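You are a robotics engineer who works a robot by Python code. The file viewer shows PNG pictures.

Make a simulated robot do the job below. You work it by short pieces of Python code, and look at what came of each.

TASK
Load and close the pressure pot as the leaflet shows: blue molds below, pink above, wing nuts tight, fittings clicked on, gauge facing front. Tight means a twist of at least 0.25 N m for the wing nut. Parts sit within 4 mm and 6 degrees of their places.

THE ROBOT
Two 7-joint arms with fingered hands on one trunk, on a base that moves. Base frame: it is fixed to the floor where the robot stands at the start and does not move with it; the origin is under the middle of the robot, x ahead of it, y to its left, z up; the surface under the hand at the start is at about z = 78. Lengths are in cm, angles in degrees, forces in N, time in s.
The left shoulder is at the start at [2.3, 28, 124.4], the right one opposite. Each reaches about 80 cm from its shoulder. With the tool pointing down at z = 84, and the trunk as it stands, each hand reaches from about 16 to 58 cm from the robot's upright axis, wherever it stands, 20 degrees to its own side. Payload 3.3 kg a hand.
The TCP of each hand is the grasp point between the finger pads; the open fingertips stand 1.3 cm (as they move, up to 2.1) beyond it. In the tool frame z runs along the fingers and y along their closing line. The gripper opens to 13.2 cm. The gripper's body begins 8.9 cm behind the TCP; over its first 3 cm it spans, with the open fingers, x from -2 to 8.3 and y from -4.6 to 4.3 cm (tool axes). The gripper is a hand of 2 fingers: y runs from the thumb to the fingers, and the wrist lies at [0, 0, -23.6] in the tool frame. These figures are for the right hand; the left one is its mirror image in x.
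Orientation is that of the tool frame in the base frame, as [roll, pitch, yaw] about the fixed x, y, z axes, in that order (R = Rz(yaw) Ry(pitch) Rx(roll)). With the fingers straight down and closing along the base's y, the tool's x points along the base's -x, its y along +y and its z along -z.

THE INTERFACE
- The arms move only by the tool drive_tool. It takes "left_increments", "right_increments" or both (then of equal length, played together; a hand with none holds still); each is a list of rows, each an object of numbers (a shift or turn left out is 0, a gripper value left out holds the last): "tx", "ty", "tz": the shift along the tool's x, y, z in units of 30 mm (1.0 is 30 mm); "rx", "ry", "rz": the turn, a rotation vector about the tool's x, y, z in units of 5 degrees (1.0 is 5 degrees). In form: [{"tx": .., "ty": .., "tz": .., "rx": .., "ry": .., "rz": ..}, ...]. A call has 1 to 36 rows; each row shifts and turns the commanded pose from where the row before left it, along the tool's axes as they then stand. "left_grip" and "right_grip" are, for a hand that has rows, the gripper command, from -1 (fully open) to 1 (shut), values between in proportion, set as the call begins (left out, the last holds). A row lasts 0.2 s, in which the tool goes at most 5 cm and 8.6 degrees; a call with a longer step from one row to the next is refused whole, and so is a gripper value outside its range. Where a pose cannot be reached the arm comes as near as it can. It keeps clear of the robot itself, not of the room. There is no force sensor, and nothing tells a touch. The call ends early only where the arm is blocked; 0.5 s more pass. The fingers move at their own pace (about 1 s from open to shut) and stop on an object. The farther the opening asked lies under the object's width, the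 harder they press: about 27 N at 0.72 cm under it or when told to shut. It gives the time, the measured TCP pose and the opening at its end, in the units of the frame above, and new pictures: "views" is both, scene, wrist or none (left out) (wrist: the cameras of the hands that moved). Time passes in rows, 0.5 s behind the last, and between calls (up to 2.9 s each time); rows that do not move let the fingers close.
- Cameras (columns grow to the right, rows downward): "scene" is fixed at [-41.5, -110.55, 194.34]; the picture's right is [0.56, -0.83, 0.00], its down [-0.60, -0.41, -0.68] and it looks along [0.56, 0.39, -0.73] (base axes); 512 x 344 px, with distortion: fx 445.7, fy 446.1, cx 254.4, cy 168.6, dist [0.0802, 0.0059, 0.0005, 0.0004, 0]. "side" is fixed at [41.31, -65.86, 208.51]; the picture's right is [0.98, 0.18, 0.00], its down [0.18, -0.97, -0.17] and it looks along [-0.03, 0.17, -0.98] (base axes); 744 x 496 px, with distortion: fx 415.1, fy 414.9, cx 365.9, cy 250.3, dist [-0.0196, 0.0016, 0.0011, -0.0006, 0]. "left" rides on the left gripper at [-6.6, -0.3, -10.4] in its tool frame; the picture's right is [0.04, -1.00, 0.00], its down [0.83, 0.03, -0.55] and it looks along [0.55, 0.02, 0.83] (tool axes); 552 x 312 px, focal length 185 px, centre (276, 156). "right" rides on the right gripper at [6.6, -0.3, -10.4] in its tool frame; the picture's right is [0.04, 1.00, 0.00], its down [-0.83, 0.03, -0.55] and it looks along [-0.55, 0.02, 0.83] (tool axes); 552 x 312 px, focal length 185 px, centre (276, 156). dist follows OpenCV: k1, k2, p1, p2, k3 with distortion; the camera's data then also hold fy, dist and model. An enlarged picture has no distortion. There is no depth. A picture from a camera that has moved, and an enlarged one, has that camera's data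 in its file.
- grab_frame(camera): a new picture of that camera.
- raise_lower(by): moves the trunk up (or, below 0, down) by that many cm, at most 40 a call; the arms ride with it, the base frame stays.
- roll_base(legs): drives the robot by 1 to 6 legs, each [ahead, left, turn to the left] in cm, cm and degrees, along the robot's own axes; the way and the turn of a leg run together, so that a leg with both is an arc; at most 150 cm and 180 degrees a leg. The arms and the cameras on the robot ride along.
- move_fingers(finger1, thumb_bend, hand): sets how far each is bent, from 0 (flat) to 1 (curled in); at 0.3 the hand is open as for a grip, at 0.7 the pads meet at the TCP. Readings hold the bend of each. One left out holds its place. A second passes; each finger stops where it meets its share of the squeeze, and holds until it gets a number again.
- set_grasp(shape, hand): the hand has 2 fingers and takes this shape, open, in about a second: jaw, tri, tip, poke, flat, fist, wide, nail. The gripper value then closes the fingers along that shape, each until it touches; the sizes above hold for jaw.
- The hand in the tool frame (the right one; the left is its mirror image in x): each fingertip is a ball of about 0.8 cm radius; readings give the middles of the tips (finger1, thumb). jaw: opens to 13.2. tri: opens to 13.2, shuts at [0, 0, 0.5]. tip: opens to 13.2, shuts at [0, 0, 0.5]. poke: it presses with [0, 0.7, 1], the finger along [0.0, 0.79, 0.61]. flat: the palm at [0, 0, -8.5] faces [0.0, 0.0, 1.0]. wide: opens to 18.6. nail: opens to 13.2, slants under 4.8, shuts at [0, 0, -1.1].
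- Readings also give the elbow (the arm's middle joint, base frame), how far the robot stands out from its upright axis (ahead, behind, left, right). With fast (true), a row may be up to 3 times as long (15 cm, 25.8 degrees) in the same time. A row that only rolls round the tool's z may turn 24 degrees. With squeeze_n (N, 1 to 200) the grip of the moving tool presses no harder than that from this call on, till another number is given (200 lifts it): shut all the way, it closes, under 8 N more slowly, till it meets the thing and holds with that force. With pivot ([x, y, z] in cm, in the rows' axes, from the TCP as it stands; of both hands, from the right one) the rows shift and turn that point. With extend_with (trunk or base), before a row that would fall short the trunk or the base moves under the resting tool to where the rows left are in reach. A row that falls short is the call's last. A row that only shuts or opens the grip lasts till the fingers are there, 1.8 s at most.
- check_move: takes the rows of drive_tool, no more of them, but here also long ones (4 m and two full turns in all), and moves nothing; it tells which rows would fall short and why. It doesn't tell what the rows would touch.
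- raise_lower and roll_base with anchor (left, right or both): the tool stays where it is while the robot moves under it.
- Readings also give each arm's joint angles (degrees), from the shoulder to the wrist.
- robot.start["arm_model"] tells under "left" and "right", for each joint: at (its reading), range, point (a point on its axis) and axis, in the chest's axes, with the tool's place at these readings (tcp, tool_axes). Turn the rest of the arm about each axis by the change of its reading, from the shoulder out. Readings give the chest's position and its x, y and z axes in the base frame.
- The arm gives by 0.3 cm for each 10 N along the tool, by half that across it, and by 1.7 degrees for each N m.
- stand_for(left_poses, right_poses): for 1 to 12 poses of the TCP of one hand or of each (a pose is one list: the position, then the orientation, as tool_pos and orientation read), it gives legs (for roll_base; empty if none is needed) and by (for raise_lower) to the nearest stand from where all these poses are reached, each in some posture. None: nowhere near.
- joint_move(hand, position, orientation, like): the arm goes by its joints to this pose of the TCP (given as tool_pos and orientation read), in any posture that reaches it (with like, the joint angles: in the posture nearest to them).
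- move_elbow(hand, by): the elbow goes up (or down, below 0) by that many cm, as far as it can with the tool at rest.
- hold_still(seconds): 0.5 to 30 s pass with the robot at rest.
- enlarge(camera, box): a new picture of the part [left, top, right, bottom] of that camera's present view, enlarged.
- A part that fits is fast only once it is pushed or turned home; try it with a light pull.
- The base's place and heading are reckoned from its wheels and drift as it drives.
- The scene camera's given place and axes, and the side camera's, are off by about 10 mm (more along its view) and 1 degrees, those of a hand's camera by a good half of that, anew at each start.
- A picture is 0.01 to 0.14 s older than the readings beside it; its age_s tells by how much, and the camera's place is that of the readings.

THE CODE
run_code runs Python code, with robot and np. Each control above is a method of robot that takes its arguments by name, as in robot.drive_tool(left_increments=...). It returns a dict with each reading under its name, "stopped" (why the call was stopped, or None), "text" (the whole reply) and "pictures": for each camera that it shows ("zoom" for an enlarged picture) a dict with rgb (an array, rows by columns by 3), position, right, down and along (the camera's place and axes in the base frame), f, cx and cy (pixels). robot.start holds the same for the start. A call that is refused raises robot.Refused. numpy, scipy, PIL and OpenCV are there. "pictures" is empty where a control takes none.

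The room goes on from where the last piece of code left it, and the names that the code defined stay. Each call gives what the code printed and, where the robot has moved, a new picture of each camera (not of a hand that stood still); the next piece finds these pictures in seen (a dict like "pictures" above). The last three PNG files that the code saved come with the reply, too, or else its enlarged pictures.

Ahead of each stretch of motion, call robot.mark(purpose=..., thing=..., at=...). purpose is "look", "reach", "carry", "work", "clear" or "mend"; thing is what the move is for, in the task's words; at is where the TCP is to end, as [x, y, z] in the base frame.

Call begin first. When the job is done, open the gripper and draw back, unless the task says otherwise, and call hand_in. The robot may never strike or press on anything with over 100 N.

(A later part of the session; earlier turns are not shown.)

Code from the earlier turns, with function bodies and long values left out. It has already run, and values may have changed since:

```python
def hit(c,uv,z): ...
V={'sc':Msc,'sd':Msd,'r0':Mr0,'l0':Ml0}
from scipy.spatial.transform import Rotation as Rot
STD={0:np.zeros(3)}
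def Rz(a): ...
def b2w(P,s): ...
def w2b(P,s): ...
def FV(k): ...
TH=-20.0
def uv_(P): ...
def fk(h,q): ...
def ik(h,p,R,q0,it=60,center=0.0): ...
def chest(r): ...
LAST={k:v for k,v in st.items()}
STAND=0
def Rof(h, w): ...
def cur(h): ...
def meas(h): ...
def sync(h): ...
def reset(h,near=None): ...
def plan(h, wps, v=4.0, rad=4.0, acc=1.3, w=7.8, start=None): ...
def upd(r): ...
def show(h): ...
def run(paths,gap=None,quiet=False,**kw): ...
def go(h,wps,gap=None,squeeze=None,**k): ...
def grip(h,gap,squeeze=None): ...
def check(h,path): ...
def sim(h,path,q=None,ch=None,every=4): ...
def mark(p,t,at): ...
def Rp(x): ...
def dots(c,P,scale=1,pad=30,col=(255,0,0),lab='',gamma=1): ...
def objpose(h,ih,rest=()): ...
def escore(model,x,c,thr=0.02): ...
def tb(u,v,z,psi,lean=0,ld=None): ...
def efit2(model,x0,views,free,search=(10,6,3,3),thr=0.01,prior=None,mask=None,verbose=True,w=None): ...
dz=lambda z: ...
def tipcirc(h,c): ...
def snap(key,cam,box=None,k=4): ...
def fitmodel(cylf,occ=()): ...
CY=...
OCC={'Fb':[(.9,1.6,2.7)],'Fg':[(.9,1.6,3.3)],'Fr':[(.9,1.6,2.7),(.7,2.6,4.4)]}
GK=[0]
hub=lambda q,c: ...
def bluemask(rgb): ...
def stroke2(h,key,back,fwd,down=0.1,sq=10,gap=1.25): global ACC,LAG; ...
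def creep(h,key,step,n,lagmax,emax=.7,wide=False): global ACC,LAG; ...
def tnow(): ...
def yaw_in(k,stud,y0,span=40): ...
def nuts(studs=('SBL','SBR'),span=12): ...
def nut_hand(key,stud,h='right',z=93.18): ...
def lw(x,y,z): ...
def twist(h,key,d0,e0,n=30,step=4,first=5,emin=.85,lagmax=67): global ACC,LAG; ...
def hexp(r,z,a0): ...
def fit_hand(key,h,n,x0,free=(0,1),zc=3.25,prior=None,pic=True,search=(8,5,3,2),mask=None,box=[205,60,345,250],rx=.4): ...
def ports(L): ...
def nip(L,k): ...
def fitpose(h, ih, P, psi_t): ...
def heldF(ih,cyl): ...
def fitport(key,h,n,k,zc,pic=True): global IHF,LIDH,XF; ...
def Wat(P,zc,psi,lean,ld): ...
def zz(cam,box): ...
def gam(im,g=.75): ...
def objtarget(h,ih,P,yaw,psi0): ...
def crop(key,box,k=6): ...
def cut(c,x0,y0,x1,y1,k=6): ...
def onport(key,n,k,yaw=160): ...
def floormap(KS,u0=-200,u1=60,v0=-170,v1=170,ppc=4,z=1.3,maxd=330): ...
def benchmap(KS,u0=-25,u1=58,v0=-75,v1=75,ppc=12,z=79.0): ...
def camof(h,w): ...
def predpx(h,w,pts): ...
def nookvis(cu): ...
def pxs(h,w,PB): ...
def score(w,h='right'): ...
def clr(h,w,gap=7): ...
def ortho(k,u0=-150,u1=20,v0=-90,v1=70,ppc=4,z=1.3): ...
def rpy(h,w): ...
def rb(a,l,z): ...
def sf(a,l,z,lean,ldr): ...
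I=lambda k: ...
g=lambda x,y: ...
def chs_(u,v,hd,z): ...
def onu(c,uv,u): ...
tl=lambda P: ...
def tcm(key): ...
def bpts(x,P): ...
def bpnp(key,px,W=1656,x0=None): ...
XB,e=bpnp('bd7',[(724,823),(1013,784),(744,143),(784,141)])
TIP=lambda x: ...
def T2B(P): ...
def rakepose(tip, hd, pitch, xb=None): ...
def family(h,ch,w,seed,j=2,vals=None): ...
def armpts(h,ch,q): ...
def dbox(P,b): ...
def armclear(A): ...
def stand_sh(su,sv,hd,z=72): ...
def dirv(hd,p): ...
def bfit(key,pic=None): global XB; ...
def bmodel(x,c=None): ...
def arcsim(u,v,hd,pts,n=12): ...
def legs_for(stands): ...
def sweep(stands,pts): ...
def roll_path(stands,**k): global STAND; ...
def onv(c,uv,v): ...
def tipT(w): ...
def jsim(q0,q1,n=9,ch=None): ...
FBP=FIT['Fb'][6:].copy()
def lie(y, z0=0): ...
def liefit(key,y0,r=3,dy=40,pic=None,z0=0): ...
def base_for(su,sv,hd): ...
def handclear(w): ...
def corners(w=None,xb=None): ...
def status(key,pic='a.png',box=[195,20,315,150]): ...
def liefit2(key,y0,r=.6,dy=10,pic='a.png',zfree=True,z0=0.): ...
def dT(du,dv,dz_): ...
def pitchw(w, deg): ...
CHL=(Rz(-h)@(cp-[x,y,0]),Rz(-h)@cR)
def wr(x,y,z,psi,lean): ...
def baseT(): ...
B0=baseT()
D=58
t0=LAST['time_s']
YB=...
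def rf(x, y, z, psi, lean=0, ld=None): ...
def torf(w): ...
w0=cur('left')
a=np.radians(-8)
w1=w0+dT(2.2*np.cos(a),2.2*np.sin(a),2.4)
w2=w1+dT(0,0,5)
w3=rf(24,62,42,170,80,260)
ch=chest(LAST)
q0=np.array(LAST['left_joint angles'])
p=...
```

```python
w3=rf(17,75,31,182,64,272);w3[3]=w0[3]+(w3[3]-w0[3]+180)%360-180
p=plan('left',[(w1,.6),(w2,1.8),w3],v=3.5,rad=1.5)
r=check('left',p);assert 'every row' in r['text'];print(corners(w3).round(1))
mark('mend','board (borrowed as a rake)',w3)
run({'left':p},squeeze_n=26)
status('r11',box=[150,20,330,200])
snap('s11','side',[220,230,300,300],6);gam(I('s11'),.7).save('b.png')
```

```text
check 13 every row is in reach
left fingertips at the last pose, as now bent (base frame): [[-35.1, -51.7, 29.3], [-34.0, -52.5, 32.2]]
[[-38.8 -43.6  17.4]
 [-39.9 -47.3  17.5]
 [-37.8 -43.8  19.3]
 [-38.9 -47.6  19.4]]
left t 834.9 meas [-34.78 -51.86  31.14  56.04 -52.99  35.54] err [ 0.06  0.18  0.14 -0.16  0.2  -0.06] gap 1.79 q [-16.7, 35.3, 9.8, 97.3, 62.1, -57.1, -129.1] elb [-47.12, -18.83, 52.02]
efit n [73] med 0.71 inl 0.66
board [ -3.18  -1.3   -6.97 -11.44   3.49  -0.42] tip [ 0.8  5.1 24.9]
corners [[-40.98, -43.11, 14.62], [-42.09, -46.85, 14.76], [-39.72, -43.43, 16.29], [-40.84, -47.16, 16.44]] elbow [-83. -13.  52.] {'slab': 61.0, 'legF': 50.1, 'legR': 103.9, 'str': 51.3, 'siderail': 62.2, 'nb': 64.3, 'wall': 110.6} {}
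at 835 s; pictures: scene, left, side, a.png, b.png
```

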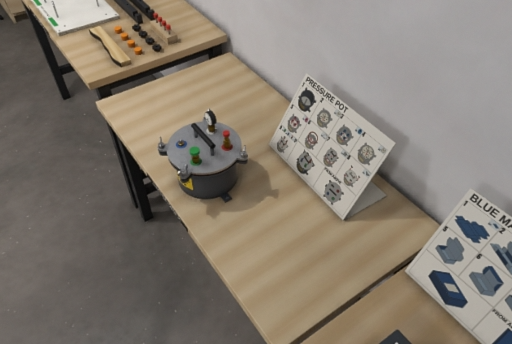

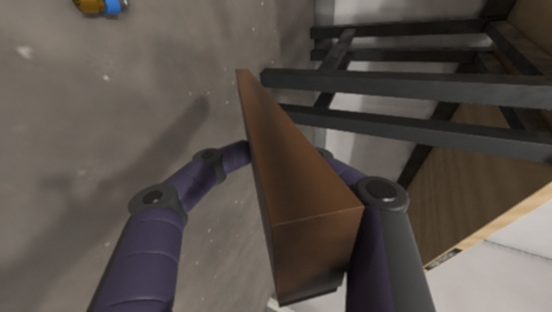

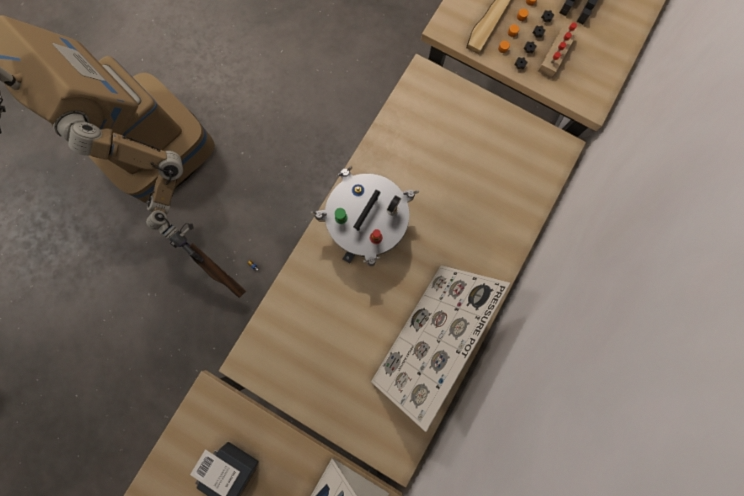

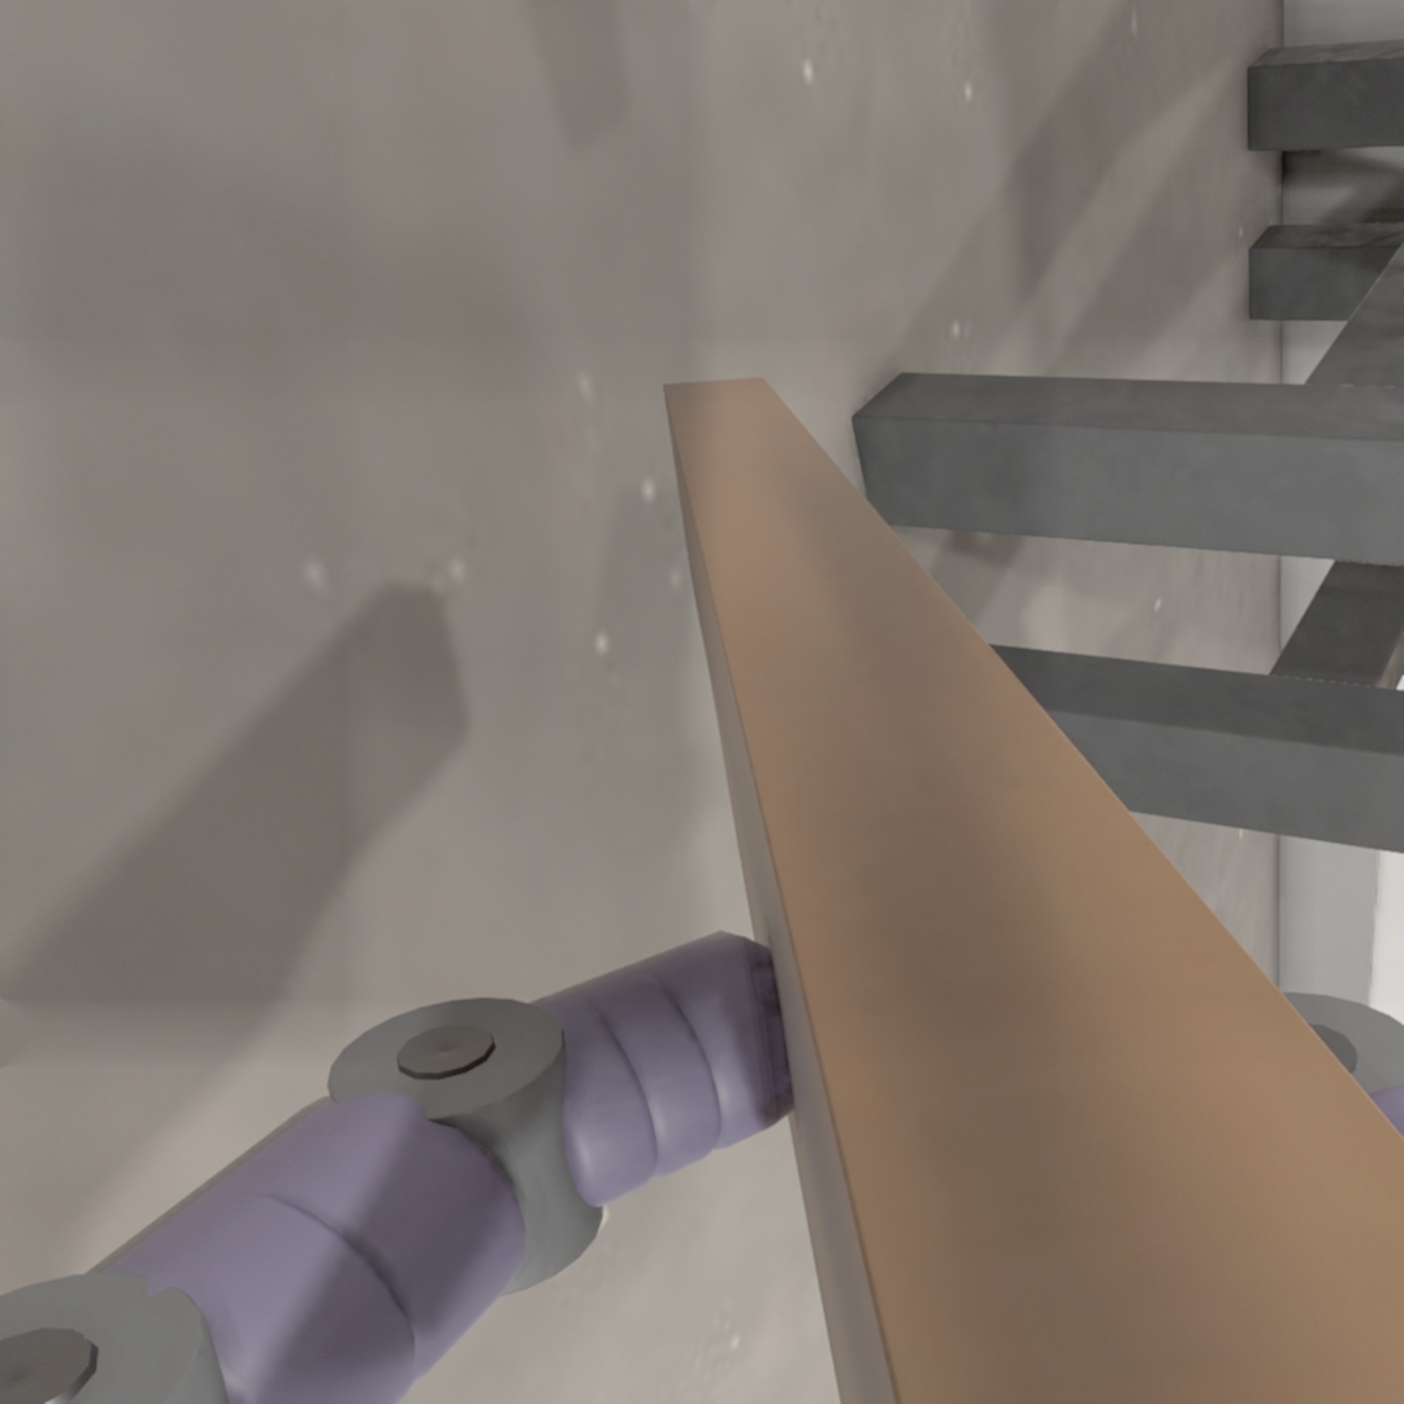

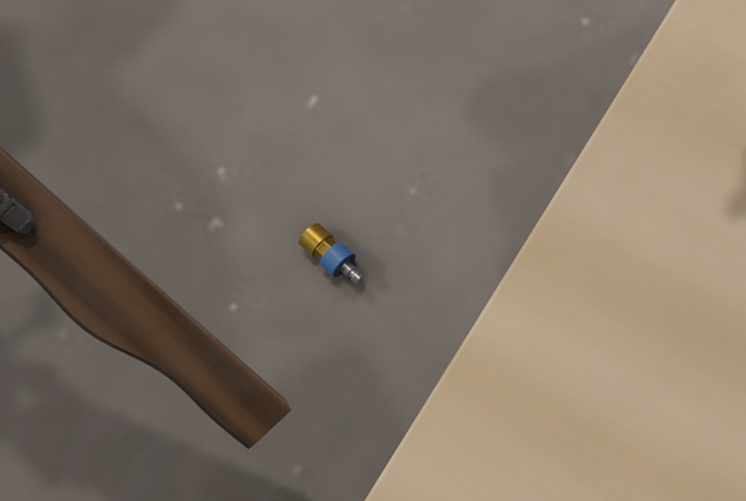

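```python
bfit('r11',pic='c.png')
BOARD=False
snap('r11f','left',[50,0,160,50],6)
YB=liefit2('r11fz' if 'r11fz' in V else 'r11f',YB[:3],r=1.5,z0=0,pic='a.png',dy=15)
c=FV('s11');A=uv_(hit(c,np.array([308,233.])*I('s11').width/746,1.2));B=uv_(hit(c,np.array([359,279.])*I('s11').width/746,1.2));print(A,B,A+(B-A)*3/6.1,np.degrees(np.arctan2(*(B-A)[1::-1])))
```

```text
efit n [85] med 0.28 inl 0.83
board [ -2.95  -1.49  -7.02 -12.31   2.36  -0.3 ] tip [ 0.4  5.5 24.8]
efit n [58] med 0.67 inl 0.62
r11f fitting at [-47.76 -31.38 -28.3    0.56]
[-51.37444067 -30.85171062   1.2       ] [-45.53102053 -31.98193288   1.2       ] [-48.50062749 -31.40755764   1.2       ] -10.946858057966175
at 835 s; pictures: c.png, a.png
```

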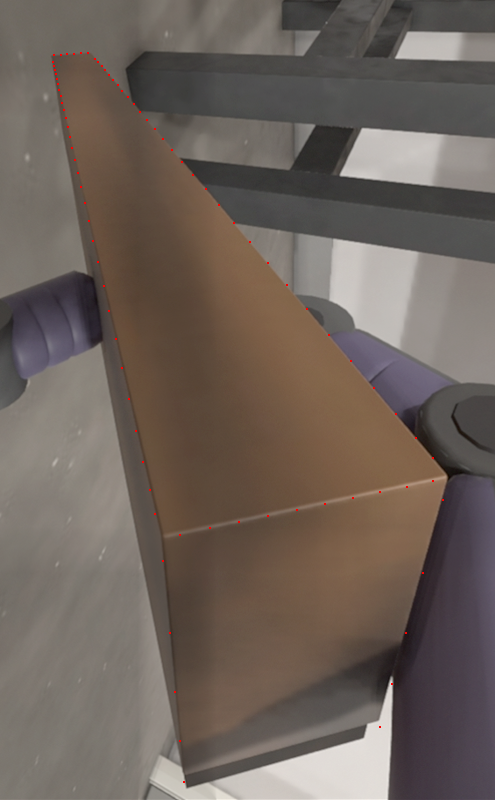

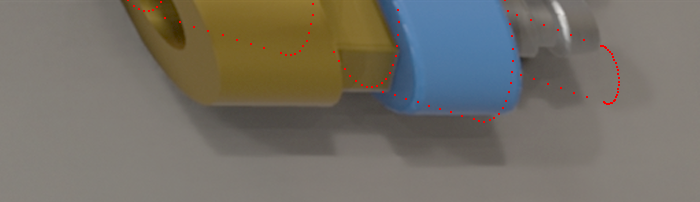

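```python
YB=np.array([-47.6,-31.7,-11.,0.])
for z,lean in[(1.3,28),(8,28),(16,28)]:
    w=wr(6+(z-1.3)*.3,-41-(z-1.3)*.15,z,-26,lean)
    F=family('right',CHL,w,[[16,10,37,39,-9,-72,79],[9,26,13,36,-52,-38,145]],vals=np.arange(-20,81,20.))
    print(z);
    for f in F: print('  ',f.round(0).astype(int).tolist(),(CHL[0]+fk('right',f)[2][[3,5]]@CHL[1].T).round(0).tolist())
```

```text
1.3
   [18, 32, -20, 35, -54, -26, 159] [[10.0, -43.0, 46.0], [16.0, -46.0, 22.0]]
   [14, 27, 0, 36, -53, -40, 145] [[8.0, -41.0, 45.0], [16.0, -46.0, 22.0]]
   [11, 20, 20, 41, -47, -54, 128] [[6.0, -39.0, 45.0], [16.0, -46.0, 22.0]]
   [10, 8, 40, 50, -24, -69, 95] [[5.0, -34.0, 43.0], [16.0, -46.0, 22.0]]
   [24, -1, 60, 46, 36, -64, 26] [[12.0, -30.0, 42.0], [16.0, -46.0, 22.0]]
   [34, 2, 80, 38, 50, -49, 1] [[16.0, -32.0, 43.0], [16.0, -46.0, 22.0]]
8
   [10, 44, -20, 65, -68, -26, 184] [[7.0, -48.0, 50.0], [18.0, -47.0, 29.0]]
   [6, 36, 0, 62, -74, -40, 174] [[6.0, -45.0, 48.0], [18.0, -47.0, 29.0]]
   [6, 26, 20, 60, -78, -56, 161] [[5.0, -42.0, 46.0], [18.0, -47.0, 29.0]]
   [7, 15, 40, 62, -75, -74, 144] [[4.0, -38.0, 45.0], [18.0, -47.0, 29.0]]
16
   [6, 58, -20, 88, -76, -19, 205] [[8.0, -52.0, 55.0], [20.0, -48.0, 37.0]]
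   [5, -1, 40, 97, 17, -109, 58] [[2.0, -29.0, 43.0], [20.0, -48.0, 37.0]]
   [12, -7, 60, 97, -25, -109, 80] [[5.0, -27.0, 43.0], [20.0, -48.0, 37.0]]
   [24, -7, 80, 91, -64, -114, 101] [[10.0, -27.0, 42.0], [20.0, -48.0, 37.0]]
at 835 s; pictures: none, as the robot has not moved
```

```python
wH=wr(5,-41,10,-26,16);F=family('right',CHL,wH,[[9,26,13,56,-52,-38,145]],vals=np.arange(-10,41,10.))
for f in F: print('  ',f.round(0).astype(int).tolist(),(CHL[0]+fk('right',f)[2][[3,5]]@CHL[1].T).round(0).tolist())
qH=F[2]
for t in np.linspace(0,1,5):
    w=wH+t*(wr(6,-41,1.3,-26,26)-wH);qH2,e=ik('right',CHL[1].T@(w[:3]-CHL[0]),CHL[1].T@Rof('right',w[3:]),qH if t==0 else qH2);print(qH2.round(0),round(e,2))
q0=np.array(LAST['right_joint angles'])
for t in np.linspace(0,1,9):
    p,R,P,A=fk('right',q0+t*(qH-q0));print(round(t,2),(CHL[0]+np.vstack([P[[3,5]],p])@CHL[1].T).round(0).tolist())
ST=[(-124,1,-45),(-100,7,10),(-64,6.5,15)]
X,Y,H=LAST['robot x, y, heading'];tipb=meas('left')[:3]+Rof('left',meas('left')[3:])@TIP(XB)
S=sweep(ST,[tipb,np.array([X,Y,0])+Rz(H)@[28,-28,0],np.array([X,Y,0])+Rz(H)@[5,-41,10]]);print(S[::2].round(0).tolist());print(legs_for(ST)[0])
```

```text
[-17, 47, -10, 92, -48, -32, 185] [[-1.0, -49.0, 54.0], [11.0, -44.0, 33.0]]
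   [-18, 40, 0, 91, -54, -37, 179] [[-3.0, -47.0, 53.0], [11.0, -44.0, 33.0]]
   [-18, 32, 10, 90, -59, -42, 171] [[-4.0, -44.0, 52.0], [11.0, -44.0, 33.0]]
   [-17, 24, 20, 89, -64, -48, 163] [[-5.0, -41.0, 50.0], [11.0, -44.0, 33.0]]
   [-15, 16, 30, 88, -68, -55, 155] [[-5.0, -38.0, 49.0], [11.0, -44.0, 33.0]]
   [-12, 9, 40, 87, -70, -62, 145] [[-5.0, -34.0, 47.0], [11.0, -44.0, 33.0]]
[-18.  32.  10.  90. -59. -42. 171.] 0.01
[-12.  32.   7.  81. -59. -41. 168.] 0.0
[ -5.  31.   3.  70. -58. -40. 164.] 0.0
[  2.  30.  -0.  58. -56. -39. 159.] 0.01
[ 12.  29.  -4.  41. -53. -36. 151.] 0.0
0.0 [[38.0, -36.0, 76.0], [30.0, -28.0, 58.0], [41.0, -35.0, 38.0]]
0.12 [[38.0, -37.0, 68.0], [29.0, -22.0, 54.0], [36.0, -24.0, 31.0]]
0.25 [[36.0, -37.0, 60.0], [28.0, -18.0, 52.0], [32.0, -14.0, 29.0]]
0.38 [[32.0, -38.0, 53.0], [28.0, -15.0, 50.0], [29.0, -7.0, 28.0]]
0.5 [[25.0, -39.0, 48.0], [29.0, -16.0, 47.0], [29.0, -5.0, 26.0]]
0.62 [[18.0, -40.0, 46.0], [29.0, -19.0, 43.0], [29.0, -8.0, 22.0]]
0.75 [[10.0, -41.0, 45.0], [26.0, -26.0, 37.0], [26.0, -16.0, 16.0]]
0.88 [[2.0, -43.0, 47.0], [20.0, -34.0, 33.0], [18.0, -27.0, 11.0]]
1.0 [[-4.0, -44.0, 52.0], [11.0, -44.0, 33.0], [5.0, -41.0, 10.0]]
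[[[-36.0, -34.0, 15.0], [-159.0, -26.0, 0.0], [-168.0, -1.0, 10.0]], [[-30.0, -11.0, 15.0], [-152.0, -32.0, 0.0], [-166.0, -10.0, 10.0]], [[-30.0, 12.0, 15.0], [-143.0, -37.0, 0.0], [-163.0, -19.0, 10.0]], [[-35.0, 35.0, 15.0], [-134.0, -39.0, 0.0], [-157.0, -26.0, 10.0]], [[-45.0, 56.0, 15.0], [-124.0, -39.0, 0.0], [-149.0, -32.0, 10.0]], [[-53.0, 71.0, 15.0], [-110.0, -38.0, 0.0], [-136.0, -37.0, 10.0]], [[-64.0, 84.0, 15.0], [-96.0, -35.0, 0.0], [-122.0, -39.0, 10.0]], [[-77.0, 94.0, 15.0], [-84.0, -29.0, 0.0], [-108.0, -39.0, 10.0]], [[-92.0, 101.0, 15.0], [-72.0, -21.0, 0.0], [-94.0, -35.0, 10.0]], [[-97.0, 103.0, 15.0], [-63.0, -16.0, 0.0], [-84.0, -33.0, 10.0]], [[-91.0, 103.0, 15.0], [-55.0, -15.0, 0.0], [-75.0, -33.0, 10.0]], [[-85.0, 102.0, 15.0], [-47.0, -15.0, 0.0], [-66.0, -33.0, 10.0]], [[-79.0, 102.0, 15.0], [-38.0, -14.0, 0.0], [-57.0, -32.0, 10.0]], [[-73.0, 102.0, 15.0], [-30.0, -13.0, 0.0], [-49.0, -32.0, 10.0]]]
[[-3.08, 4.79, 60.82], [21.92, 13.45, 55.0], [35.05, -8.28, 5.0]]
at 835 s; pictures: none, as the robot has not moved
```

```python
def jmove(h,w,like=None):
    R=Rof(h,w[3:]);k={} if like is None else {'like':[float(x) for x in like]}
    r=robot.joint_move(hand=h,position=[float(x) for x in w[:3]],orientation=[float(x) for x in Rot.from_matrix(R).as_euler('xyz',degrees=True)],**k);upd(r)
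    if r['stopped']: print('STOPPED',r['stopped'])
    reset(h,w[3]);show(h);return r
w=rf(5,-42,11,-26,16)
mark('mend','blue fitting',tb(-48.5,-32.5,11,-11))
jmove('right',w,[-15,18,30,88,-66,-54,155])
print(LAST['stands out'],LAST['chest position'])
```

```text
right t 840.2 meas [-122.76   26.09   11.04 -151.81  -13.97   -7.38] err [0. 0. 0. 0. 0. 0.] gap 7.02 q [-16.5, 19.0, 31.0, 89.6, -71.6, -52.2, 158.7] elb [-114.31, 32.2, 49.26]
[28.0, 30.3, 77.0, 55.2] [-90.84, -2.15, 72.0]
at 840 s; pictures: scene, right, side
```

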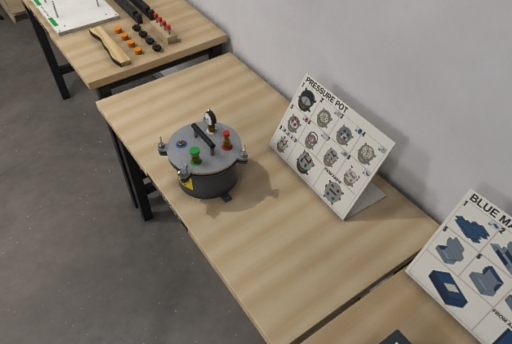

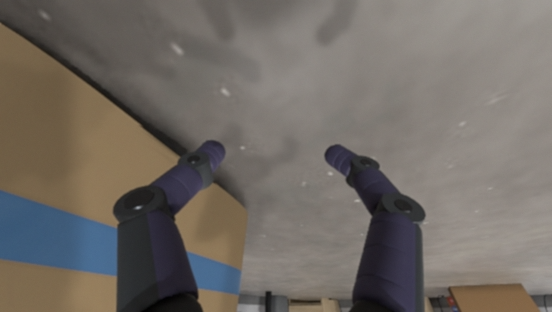

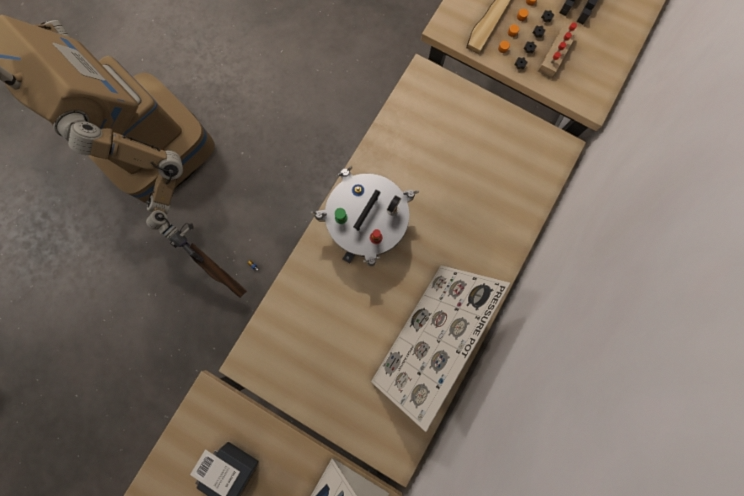

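```python
ST=[(-124,1,-45),(-100,8,10),(-62.1,7.6,12)]
mark('mend','blue fitting',tb(-48.5,-32.5,11,-11))
roll_path(ST)
snap('p0','right',None,3.5);gam(I('p0'),.7).save('a.png')
snap('s12','side',[220,230,300,300],6);gam(I('s12'),.7).save('b.png')
```

```text
legs [[-3.08, 4.79, 60.82], [21.6, 14.44, 55.0], [37.13, -7.62, 2.0]]
None [-20.79, -6.66, -7.5] base at [-62.5   7.7   0. ] heading 12.5
left t 847.9 meas [  5.63  65.06  31.09 174.1   -6.57 -63.56] err [0. 0. 0. 0. 0. 0.] gap 1.76 q [-16.2, 34.5, 10.4, 97.1, 61.8, -56.6, -129.8] elb [-18.03, 37.8, 51.83]
right t 847.9 meas [-21.91 -49.26  11.01 -33.91  13.06  -8.9 ] err [0. 0. 0. 0. 0. 0.] gap 7.02 q [-16.5, 19.0, 30.9, 89.6, -71.7, -52.3, 158.8] elb [-31.27, -44.29, 49.7]
at 848 s; pictures: scene, right, left, side, a.png, b.png
```

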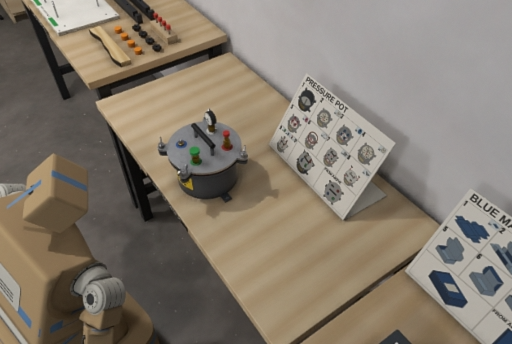

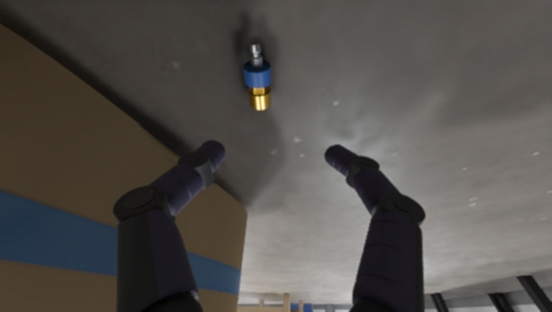

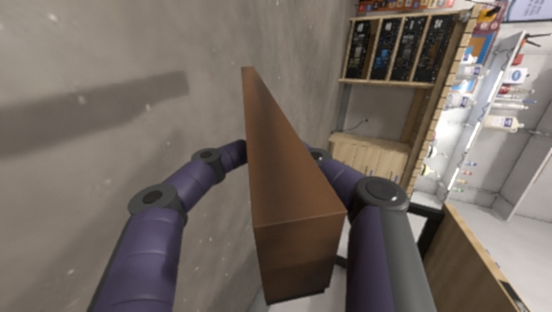

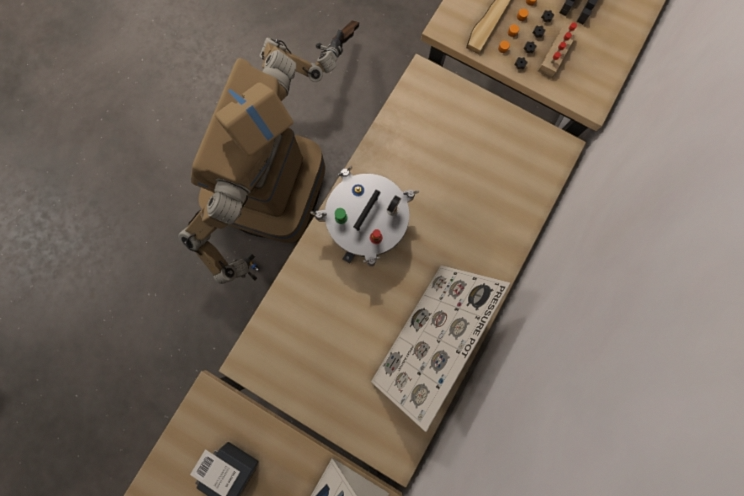

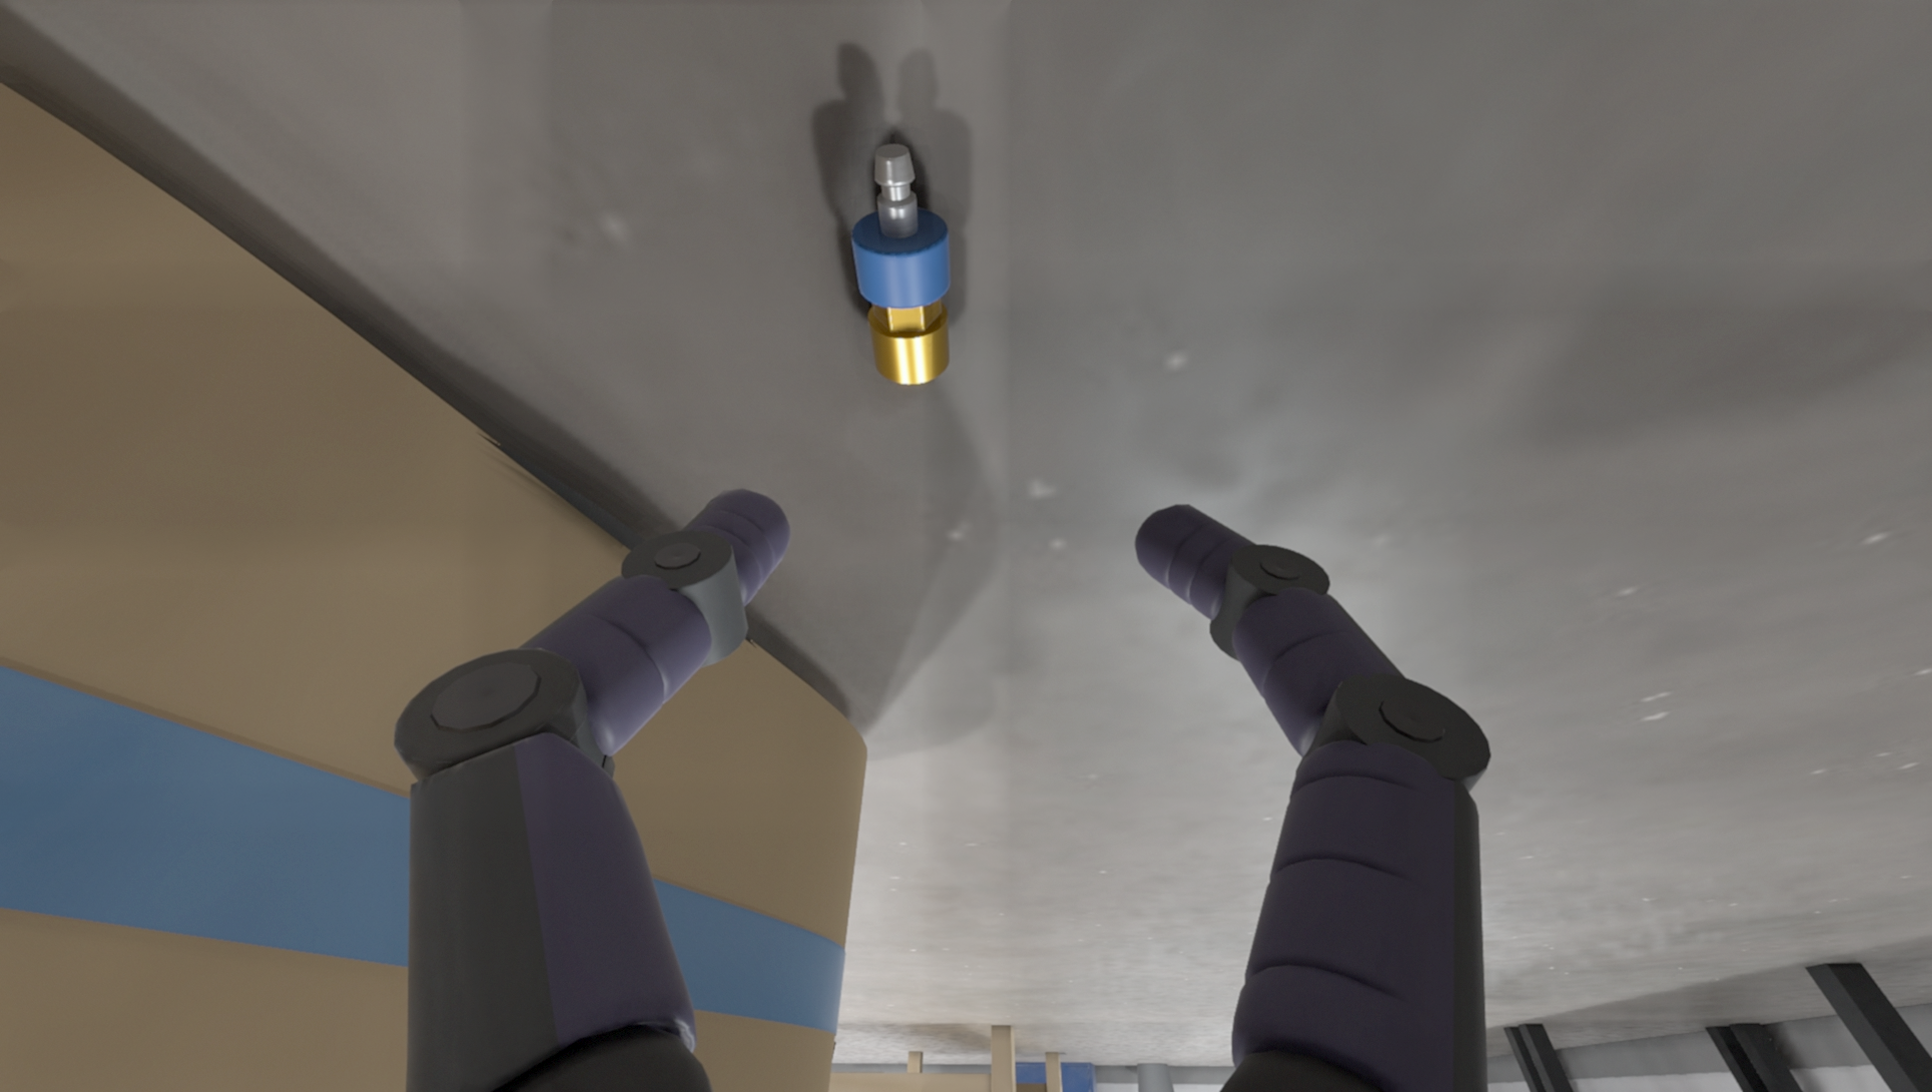

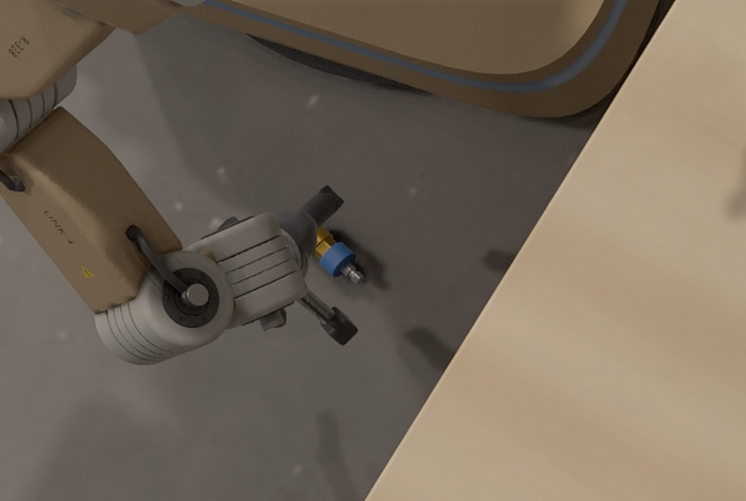

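```python
snap('p0z','right',[225,30,295,120],6)
c=FV('p0');A=uv_(hit(c,np.array([911,352.]),1.2));B=uv_(hit(c,np.array([892,152.]),1.4));print(A,B)
d=(B-A)[:2];ang=np.degrees(np.arctan2(d[1],d[0]));C=B[:2]-d/np.linalg.norm(d)*3.1;print(C,ang)
YB=liefit2('p0z',np.r_[C,ang],r=.6,z0=0,pic='a.png',dy=10)
```

```text
[-50.55125363 -30.54906768   1.2       ] [-44.88038079 -31.67119693   1.4       ]
[-47.92141673 -31.06944911] -11.192865433025462
efit n [231] med 0.72 inl 0.63
p0z fitting at [-47.87 -31.09 -11.07   0.02]
at 848 s; pictures: a.png
```

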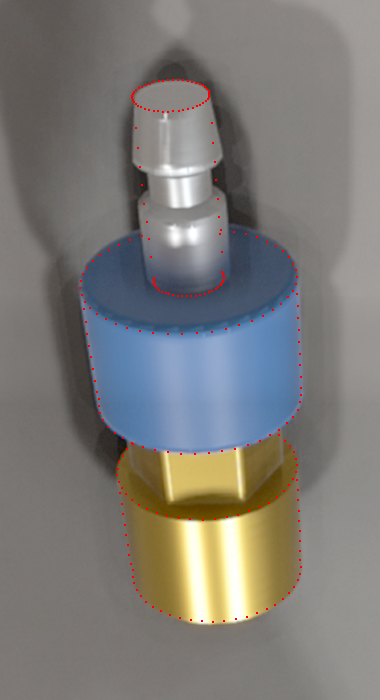

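```python
def gfloor(y,lean=26,up=0,s=3.3):
    x=lie(y,y[3]);P=x[:3]+Rp(x)@[0,0,s];w=tb(0,0,0,y[2],lean,y[2]);w[:3]=w2b(P,STAND)+[0,0,up]-Rof('right',w[3:])@[0,-.05,.5];return w
wg=gfloor(YB);wp=gfloor(YB,up=3.2);print(wg.round(2),cur('right').round(2))
p=plan('right',[wp],v=2.5);r=check('right',np.vstack([p,wg]));assert 'every row' in r['text'];sim('right',np.vstack([p,wg]),every=3)
mark('mend','blue fitting',wg)
run({'right':p},{'right':4.6},squeeze_n=9)
snap('p1z','right',[225,50,325,170],6)
Y1=liefit2('p1z',YB[:3],r=.4,z0=YB[3],pic='a.png',dy=5)
print(LAST['right_fingertips'],LAST['left_finger_gap'])
```

```text
[-19.87 -48.39   1.79 -31.06  22.27 -13.42] [-21.91 -49.26  11.01 -33.91  13.06  -8.9 ]
check 6 every row is in reach
right fingertips at the last pose, as now bent (base frame): [[-22.4, -51.8, 1.2], [-17.9, -44.4, 1.3]]
0 [-21.7 -49.2  10.4 -33.6  14.   -9.4] [-14.  20.  29.  86. -71. -53. 158.] 0.0 elbow [-31. -45.  49.]
3 [-20.1 -48.5   5.6 -31.3  21.3 -13. ] [  1.  23.  19.  62. -64. -55. 149.] 0.0 elbow [-24. -47.  46.]
5 [-19.9 -48.4   1.8 -31.1  22.3 -13.4] [  9.  23.  12.  45. -51. -50. 137.] 0.0 elbow [-20. -47.  45.]
right t 850.0 meas [-19.86 -48.14   4.95 -30.82  22.37 -13.45] err [ 0.01  0.25 -0.04  0.23  0.1  -0.03] gap 4.62 q [2.8, 22.5, 18.2, 60.3, -63.7, -56.0, 148.2] elb [-23.69, -46.78, 45.79]
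efit n [227] med 0.52 inl 0.72
p1z fitting at [-47.97 -30.99 -11.1   -0.01]
[[-0.01, 3.09, 0.5], [-0.03, -3.16, 0.48]] 1.76
at 850 s; pictures: scene, right, side, a.png
```

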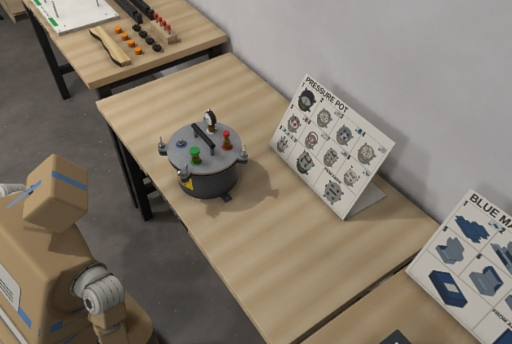

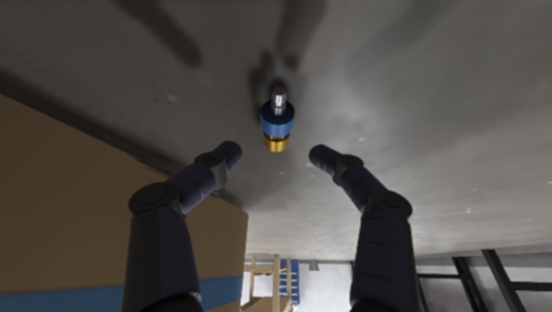

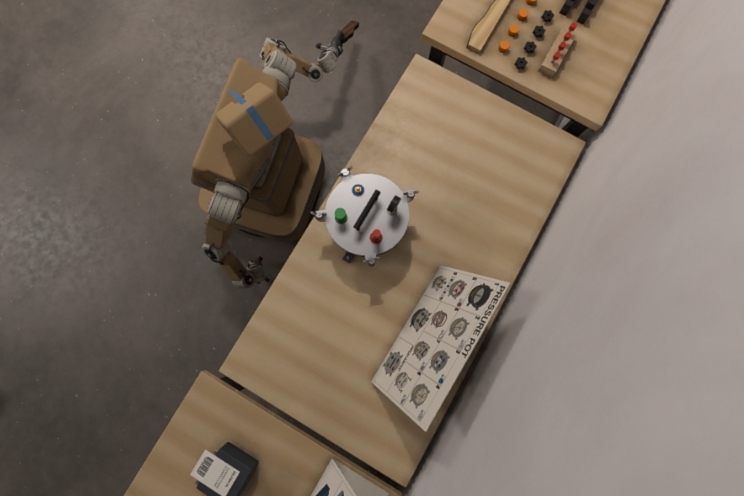

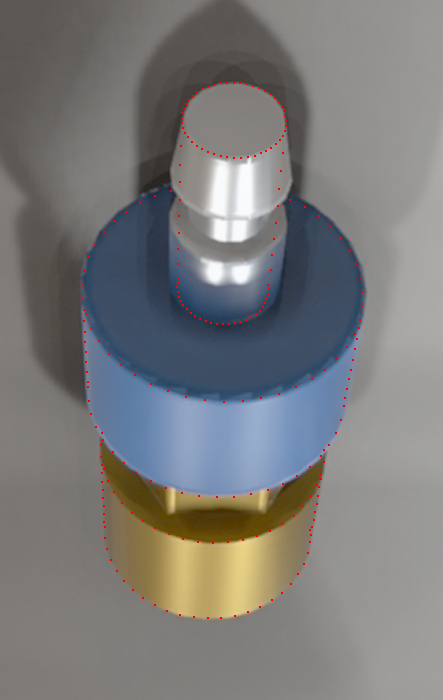

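```python
sync('right');wg=gfloor(Y1,up=-.05)
go('right',[wg],squeeze=9,v=1.2)
XF,IHF,g=fit_hand('p2z','right','Fb',lie(Y1,Y1[3]),free=(0,1,2),zc=3.3,rx=.2,box=[215,80,335,210]);print((IHF[0]+IHF[1]@[0,0,3.3]).round(2),LAST['right_fingertips'])
```

```text
right t 851.3 meas [-19.96 -48.42   1.8  -31.38  22.16 -13.41] err [-0.03 -0.15  0.1  -0.29 -0.1   0.03] gap 4.62 q [8.0, 22.7, 12.8, 47.5, -51.7, -50.5, 138.1] elb [-20.9, -46.65, 45.22]
efit n [215] med 0.77 inl 0.63
p2z moved [-0.13 -0.1   0.12  0.    0.    0.  ] axis at tip height [-0.1  -0.05  0.47] grip height 3.34 axis [ 0.882 -0.005 -0.471]
[-0.13 -0.05  0.49] [[-0.01, 3.09, 0.5], [-0.03, -3.16, 0.48]]
at 851 s; pictures: scene, right, side, a.png
```

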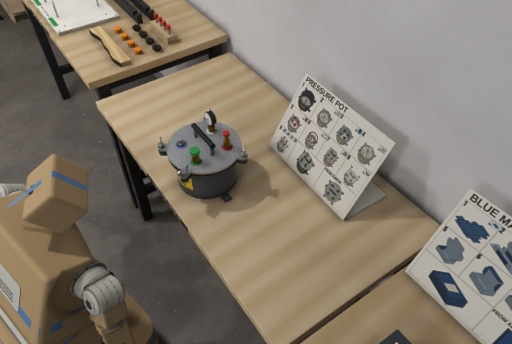

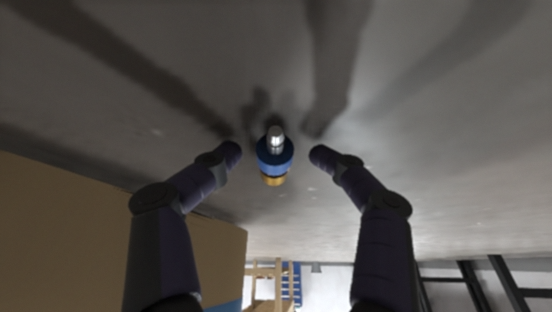

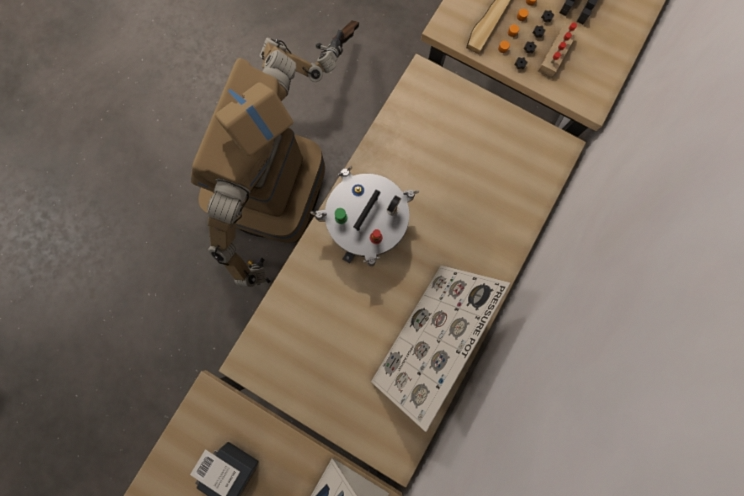

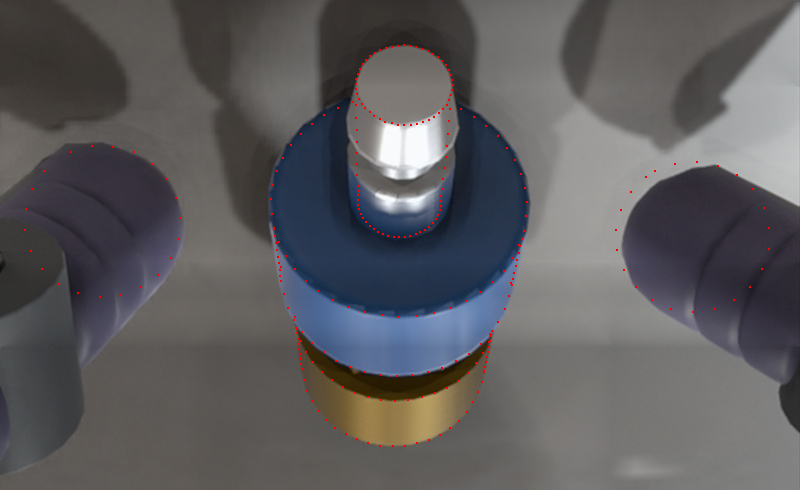

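```python
grip('right',2.1,9)
XF,IHF,g=fit_hand('p3z','right','Fb',XF,free=(0,1,2),zc=3.3,rx=.2,box=[215,80,335,210],pic=False);print((IHF[0]+IHF[1]@[0,0,3.3]).round(2))
assert 2.2<LAST['right_finger_gap']<2.7
mark('mend','blue fitting',cur('right')+dz(3) if False else cur('right')+[0,0,3,0,0,0])
go('right',[cur('right')+[0,0,3,0,0,0]],squeeze=9,v=1.2)
def fh(key,pic=True,h='right'):
    global XF,IHF
    c=snap(key,h,[215,80,335,210],6);m=fitmodel(CY['Fb'],OCC['Fb']);GK[0]+=1
    def mdl(y,c_):
        R=Rot.from_rotvec([0,y[3],y[4]],degrees=True).as_matrix()@IHF[1];G=IHF[0]+IHF[1]@[0,0,3.3]+y[:3]
        return m(objpose(h,(G-R@[0,0,3.3],R),FBP),c)
    best=max((escore(mdl,np.array([i,0,k,a,0.]),c),i,k,a) for i in np.arange(-.3,.31,.15) for k in np.arange(-.3,.31,.15) for a in np.arange(-12,12.1,3))
    y=efit2(mdl,np.array([best[1],0,best[2],best[3],0.]),[c],range(5),search=(8,5,3,2),thr=.006)
    if pic: dots(c,np.vstack([mdl(y,c)[0],tipcirc(h,c)[::2]]),800,pad=40,gamma=.8).save('a.png')
    R=Rot.from_rotvec([0,y[3],y[4]],degrees=True).as_matrix()@IHF[1];G=IHF[0]+IHF[1]@[0,0,3.3]+y[:3];IHF=(G-R@[0,0,3.3],R);XF=objpose(h,IHF,FBP)
    print(key,'body middle in tool',G.round(2),'axis',R[:,2].round(3),'change',y.round(2),'tips',LAST[h+'_fingertips'],LAST[h+'_finger_gap'])
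fh('p4z')
```

```text
right t 852.4 meas [-19.99 -48.4    1.8  -31.35  22.21 -13.32] err [-0.06 -0.13  0.1  -0.27 -0.05  0.11] gap 2.35 q [7.8, 22.7, 12.8, 47.7, -51.7, -50.5, 138.2] elb [-21.32, -46.79, 44.88]
 tips [[-0.06, 1.92, 0.41], [0.02, -1.93, 0.33]] bend [0.64, 0.63]
efit n [188] med 0.97 inl 0.51
p3z moved [-0.06 -0.06  0.    0.    0.    0.  ] axis at tip height [-0.1   0.04  0.47] grip height 3.32 axis [ 0.882 -0.004 -0.471]
[-0.13  0.04  0.48]
right t 853.7 meas [-20.01 -48.36   4.77 -31.45  22.11 -13.3 ] err [-0.08 -0.09  0.07 -0.37 -0.16  0.13] gap 2.21 q [2.8, 22.4, 18.5, 59.5, -62.2, -55.7, 146.9] elb [-23.53, -46.96, 45.5]
Traceback (most recent call last):
  File "code412", line 17, in <module>
    fh('p4z')
    ~~^^^^^^^
  File "code412", line 12, in fh
    best=max((escore(mdl,np.array([i,0,k,a,0.]),c),i,k,a) for i in np.arange(-.3,.31,.15) for k in np.arange(-.3,.31,.15) for a in np.arange(-12,12.1,3))
  File "code412", line 12, in <genexpr>
    best=max((escore(mdl,np.array([i,0,k,a,0.]),c),i,k,a) for i in np.arange(-.3,.31,.15) for k in np.arange(-.3,.31,.15) for a in np.arange(-12,12.1,3))
              ~~~~~~^^^^^^^^^^^^^^^^^^^^^^^^^^^^^^
  File "code40", line 2, in escore
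    P,T=model(x);uv=proj(c,P);t=proj(c,P+0.01*T)-uv;t/=np.linalg.norm(t,axis=1,keepdims=True)+1e-12;n=np.c_[-t[:,1],t[:,0]];G=0
        ~~~~~^^^
TypeError: fh.<locals>.mdl() missing 1 required positional argument: 'c_'
at 854 s; pictures: scene, right, side, 5839_zoom.png, 5840_zoom.png, 5841_zoom.png
```

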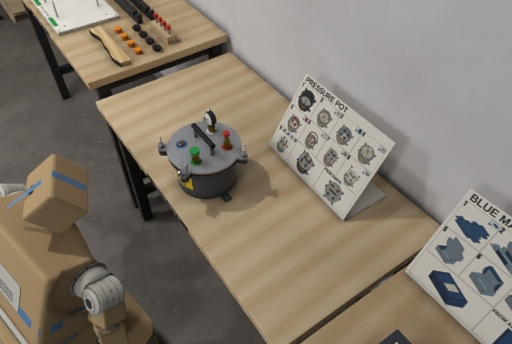

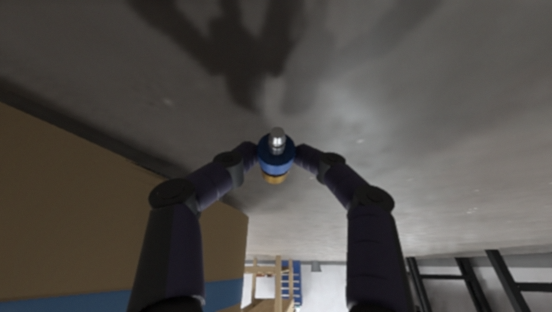

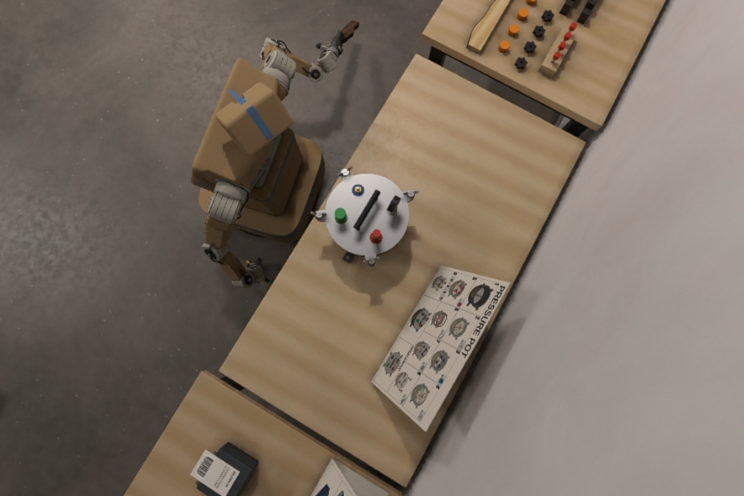

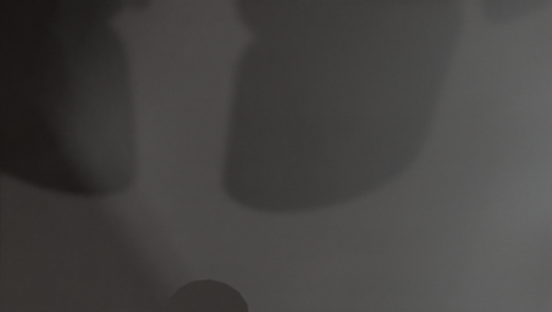

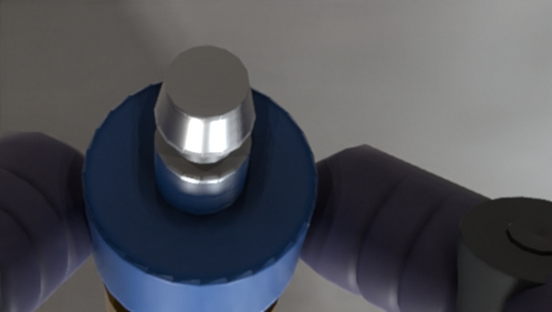

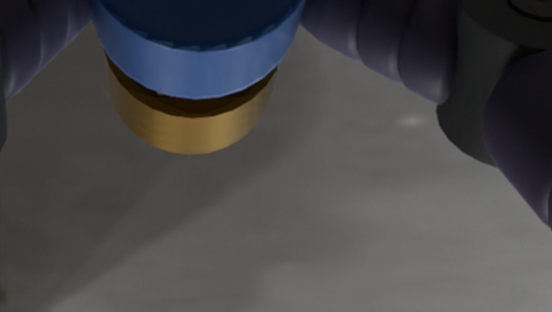

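```python
def fh(key,pic=True,h='right'):
    global XF,IHF
    c=snap(key,h,[215,80,335,210],6);m=fitmodel(CY['Fb'],OCC['Fb']);GK[0]+=1
    def ihof(y):
        R=Rot.from_rotvec([0,y[3],y[4]],degrees=True).as_matrix()@IHF[1];G=IHF[0]+IHF[1]@[0,0,3.3]+y[:3];return (G-R@[0,0,3.3],R)
    def mdl(y,c_=None): return m(objpose(h,ihof(y),FBP),c)
    best=max((escore(mdl,np.array([i,j,k,a,0.]),c),i,j,k,a) for i in np.arange(-.2,.21,.2) for j in(-.1,0,.1) for k in np.arange(-.3,.31,.1) for a in np.arange(-12,12.1,3))
    y=efit2(mdl,np.r_[best[1:],0.],[c],range(5),search=(8,5,3,2),thr=.006)
    if pic: dots(c,np.vstack([mdl(y,c)[0],tipcirc(h,c)[::2]]),800,pad=40,gamma=.8).save('a.png')
    IHF=ihof(y);XF=objpose(h,IHF,FBP)
    print(key,'body middle in tool',(IHF[0]+IHF[1]@[0,0,3.3]).round(2),'axis',IHF[1][:,2].round(3),'change',y.round(2),'tips',LAST[h+'_fingertips'],LAST[h+'_finger_gap'])
fh('p4z')
```

```text
efit n [213] med 0.62 inl 0.65
p4z body middle in tool [-0.07  0.04  0.47] axis [ 0.857  0.001 -0.516] change [ 0.06  0.   -0.01  2.94  0.33] tips [[0.0, 1.82, 0.4], [0.07, -1.87, 0.47]] 2.21
at 854 s; pictures: a.png
```

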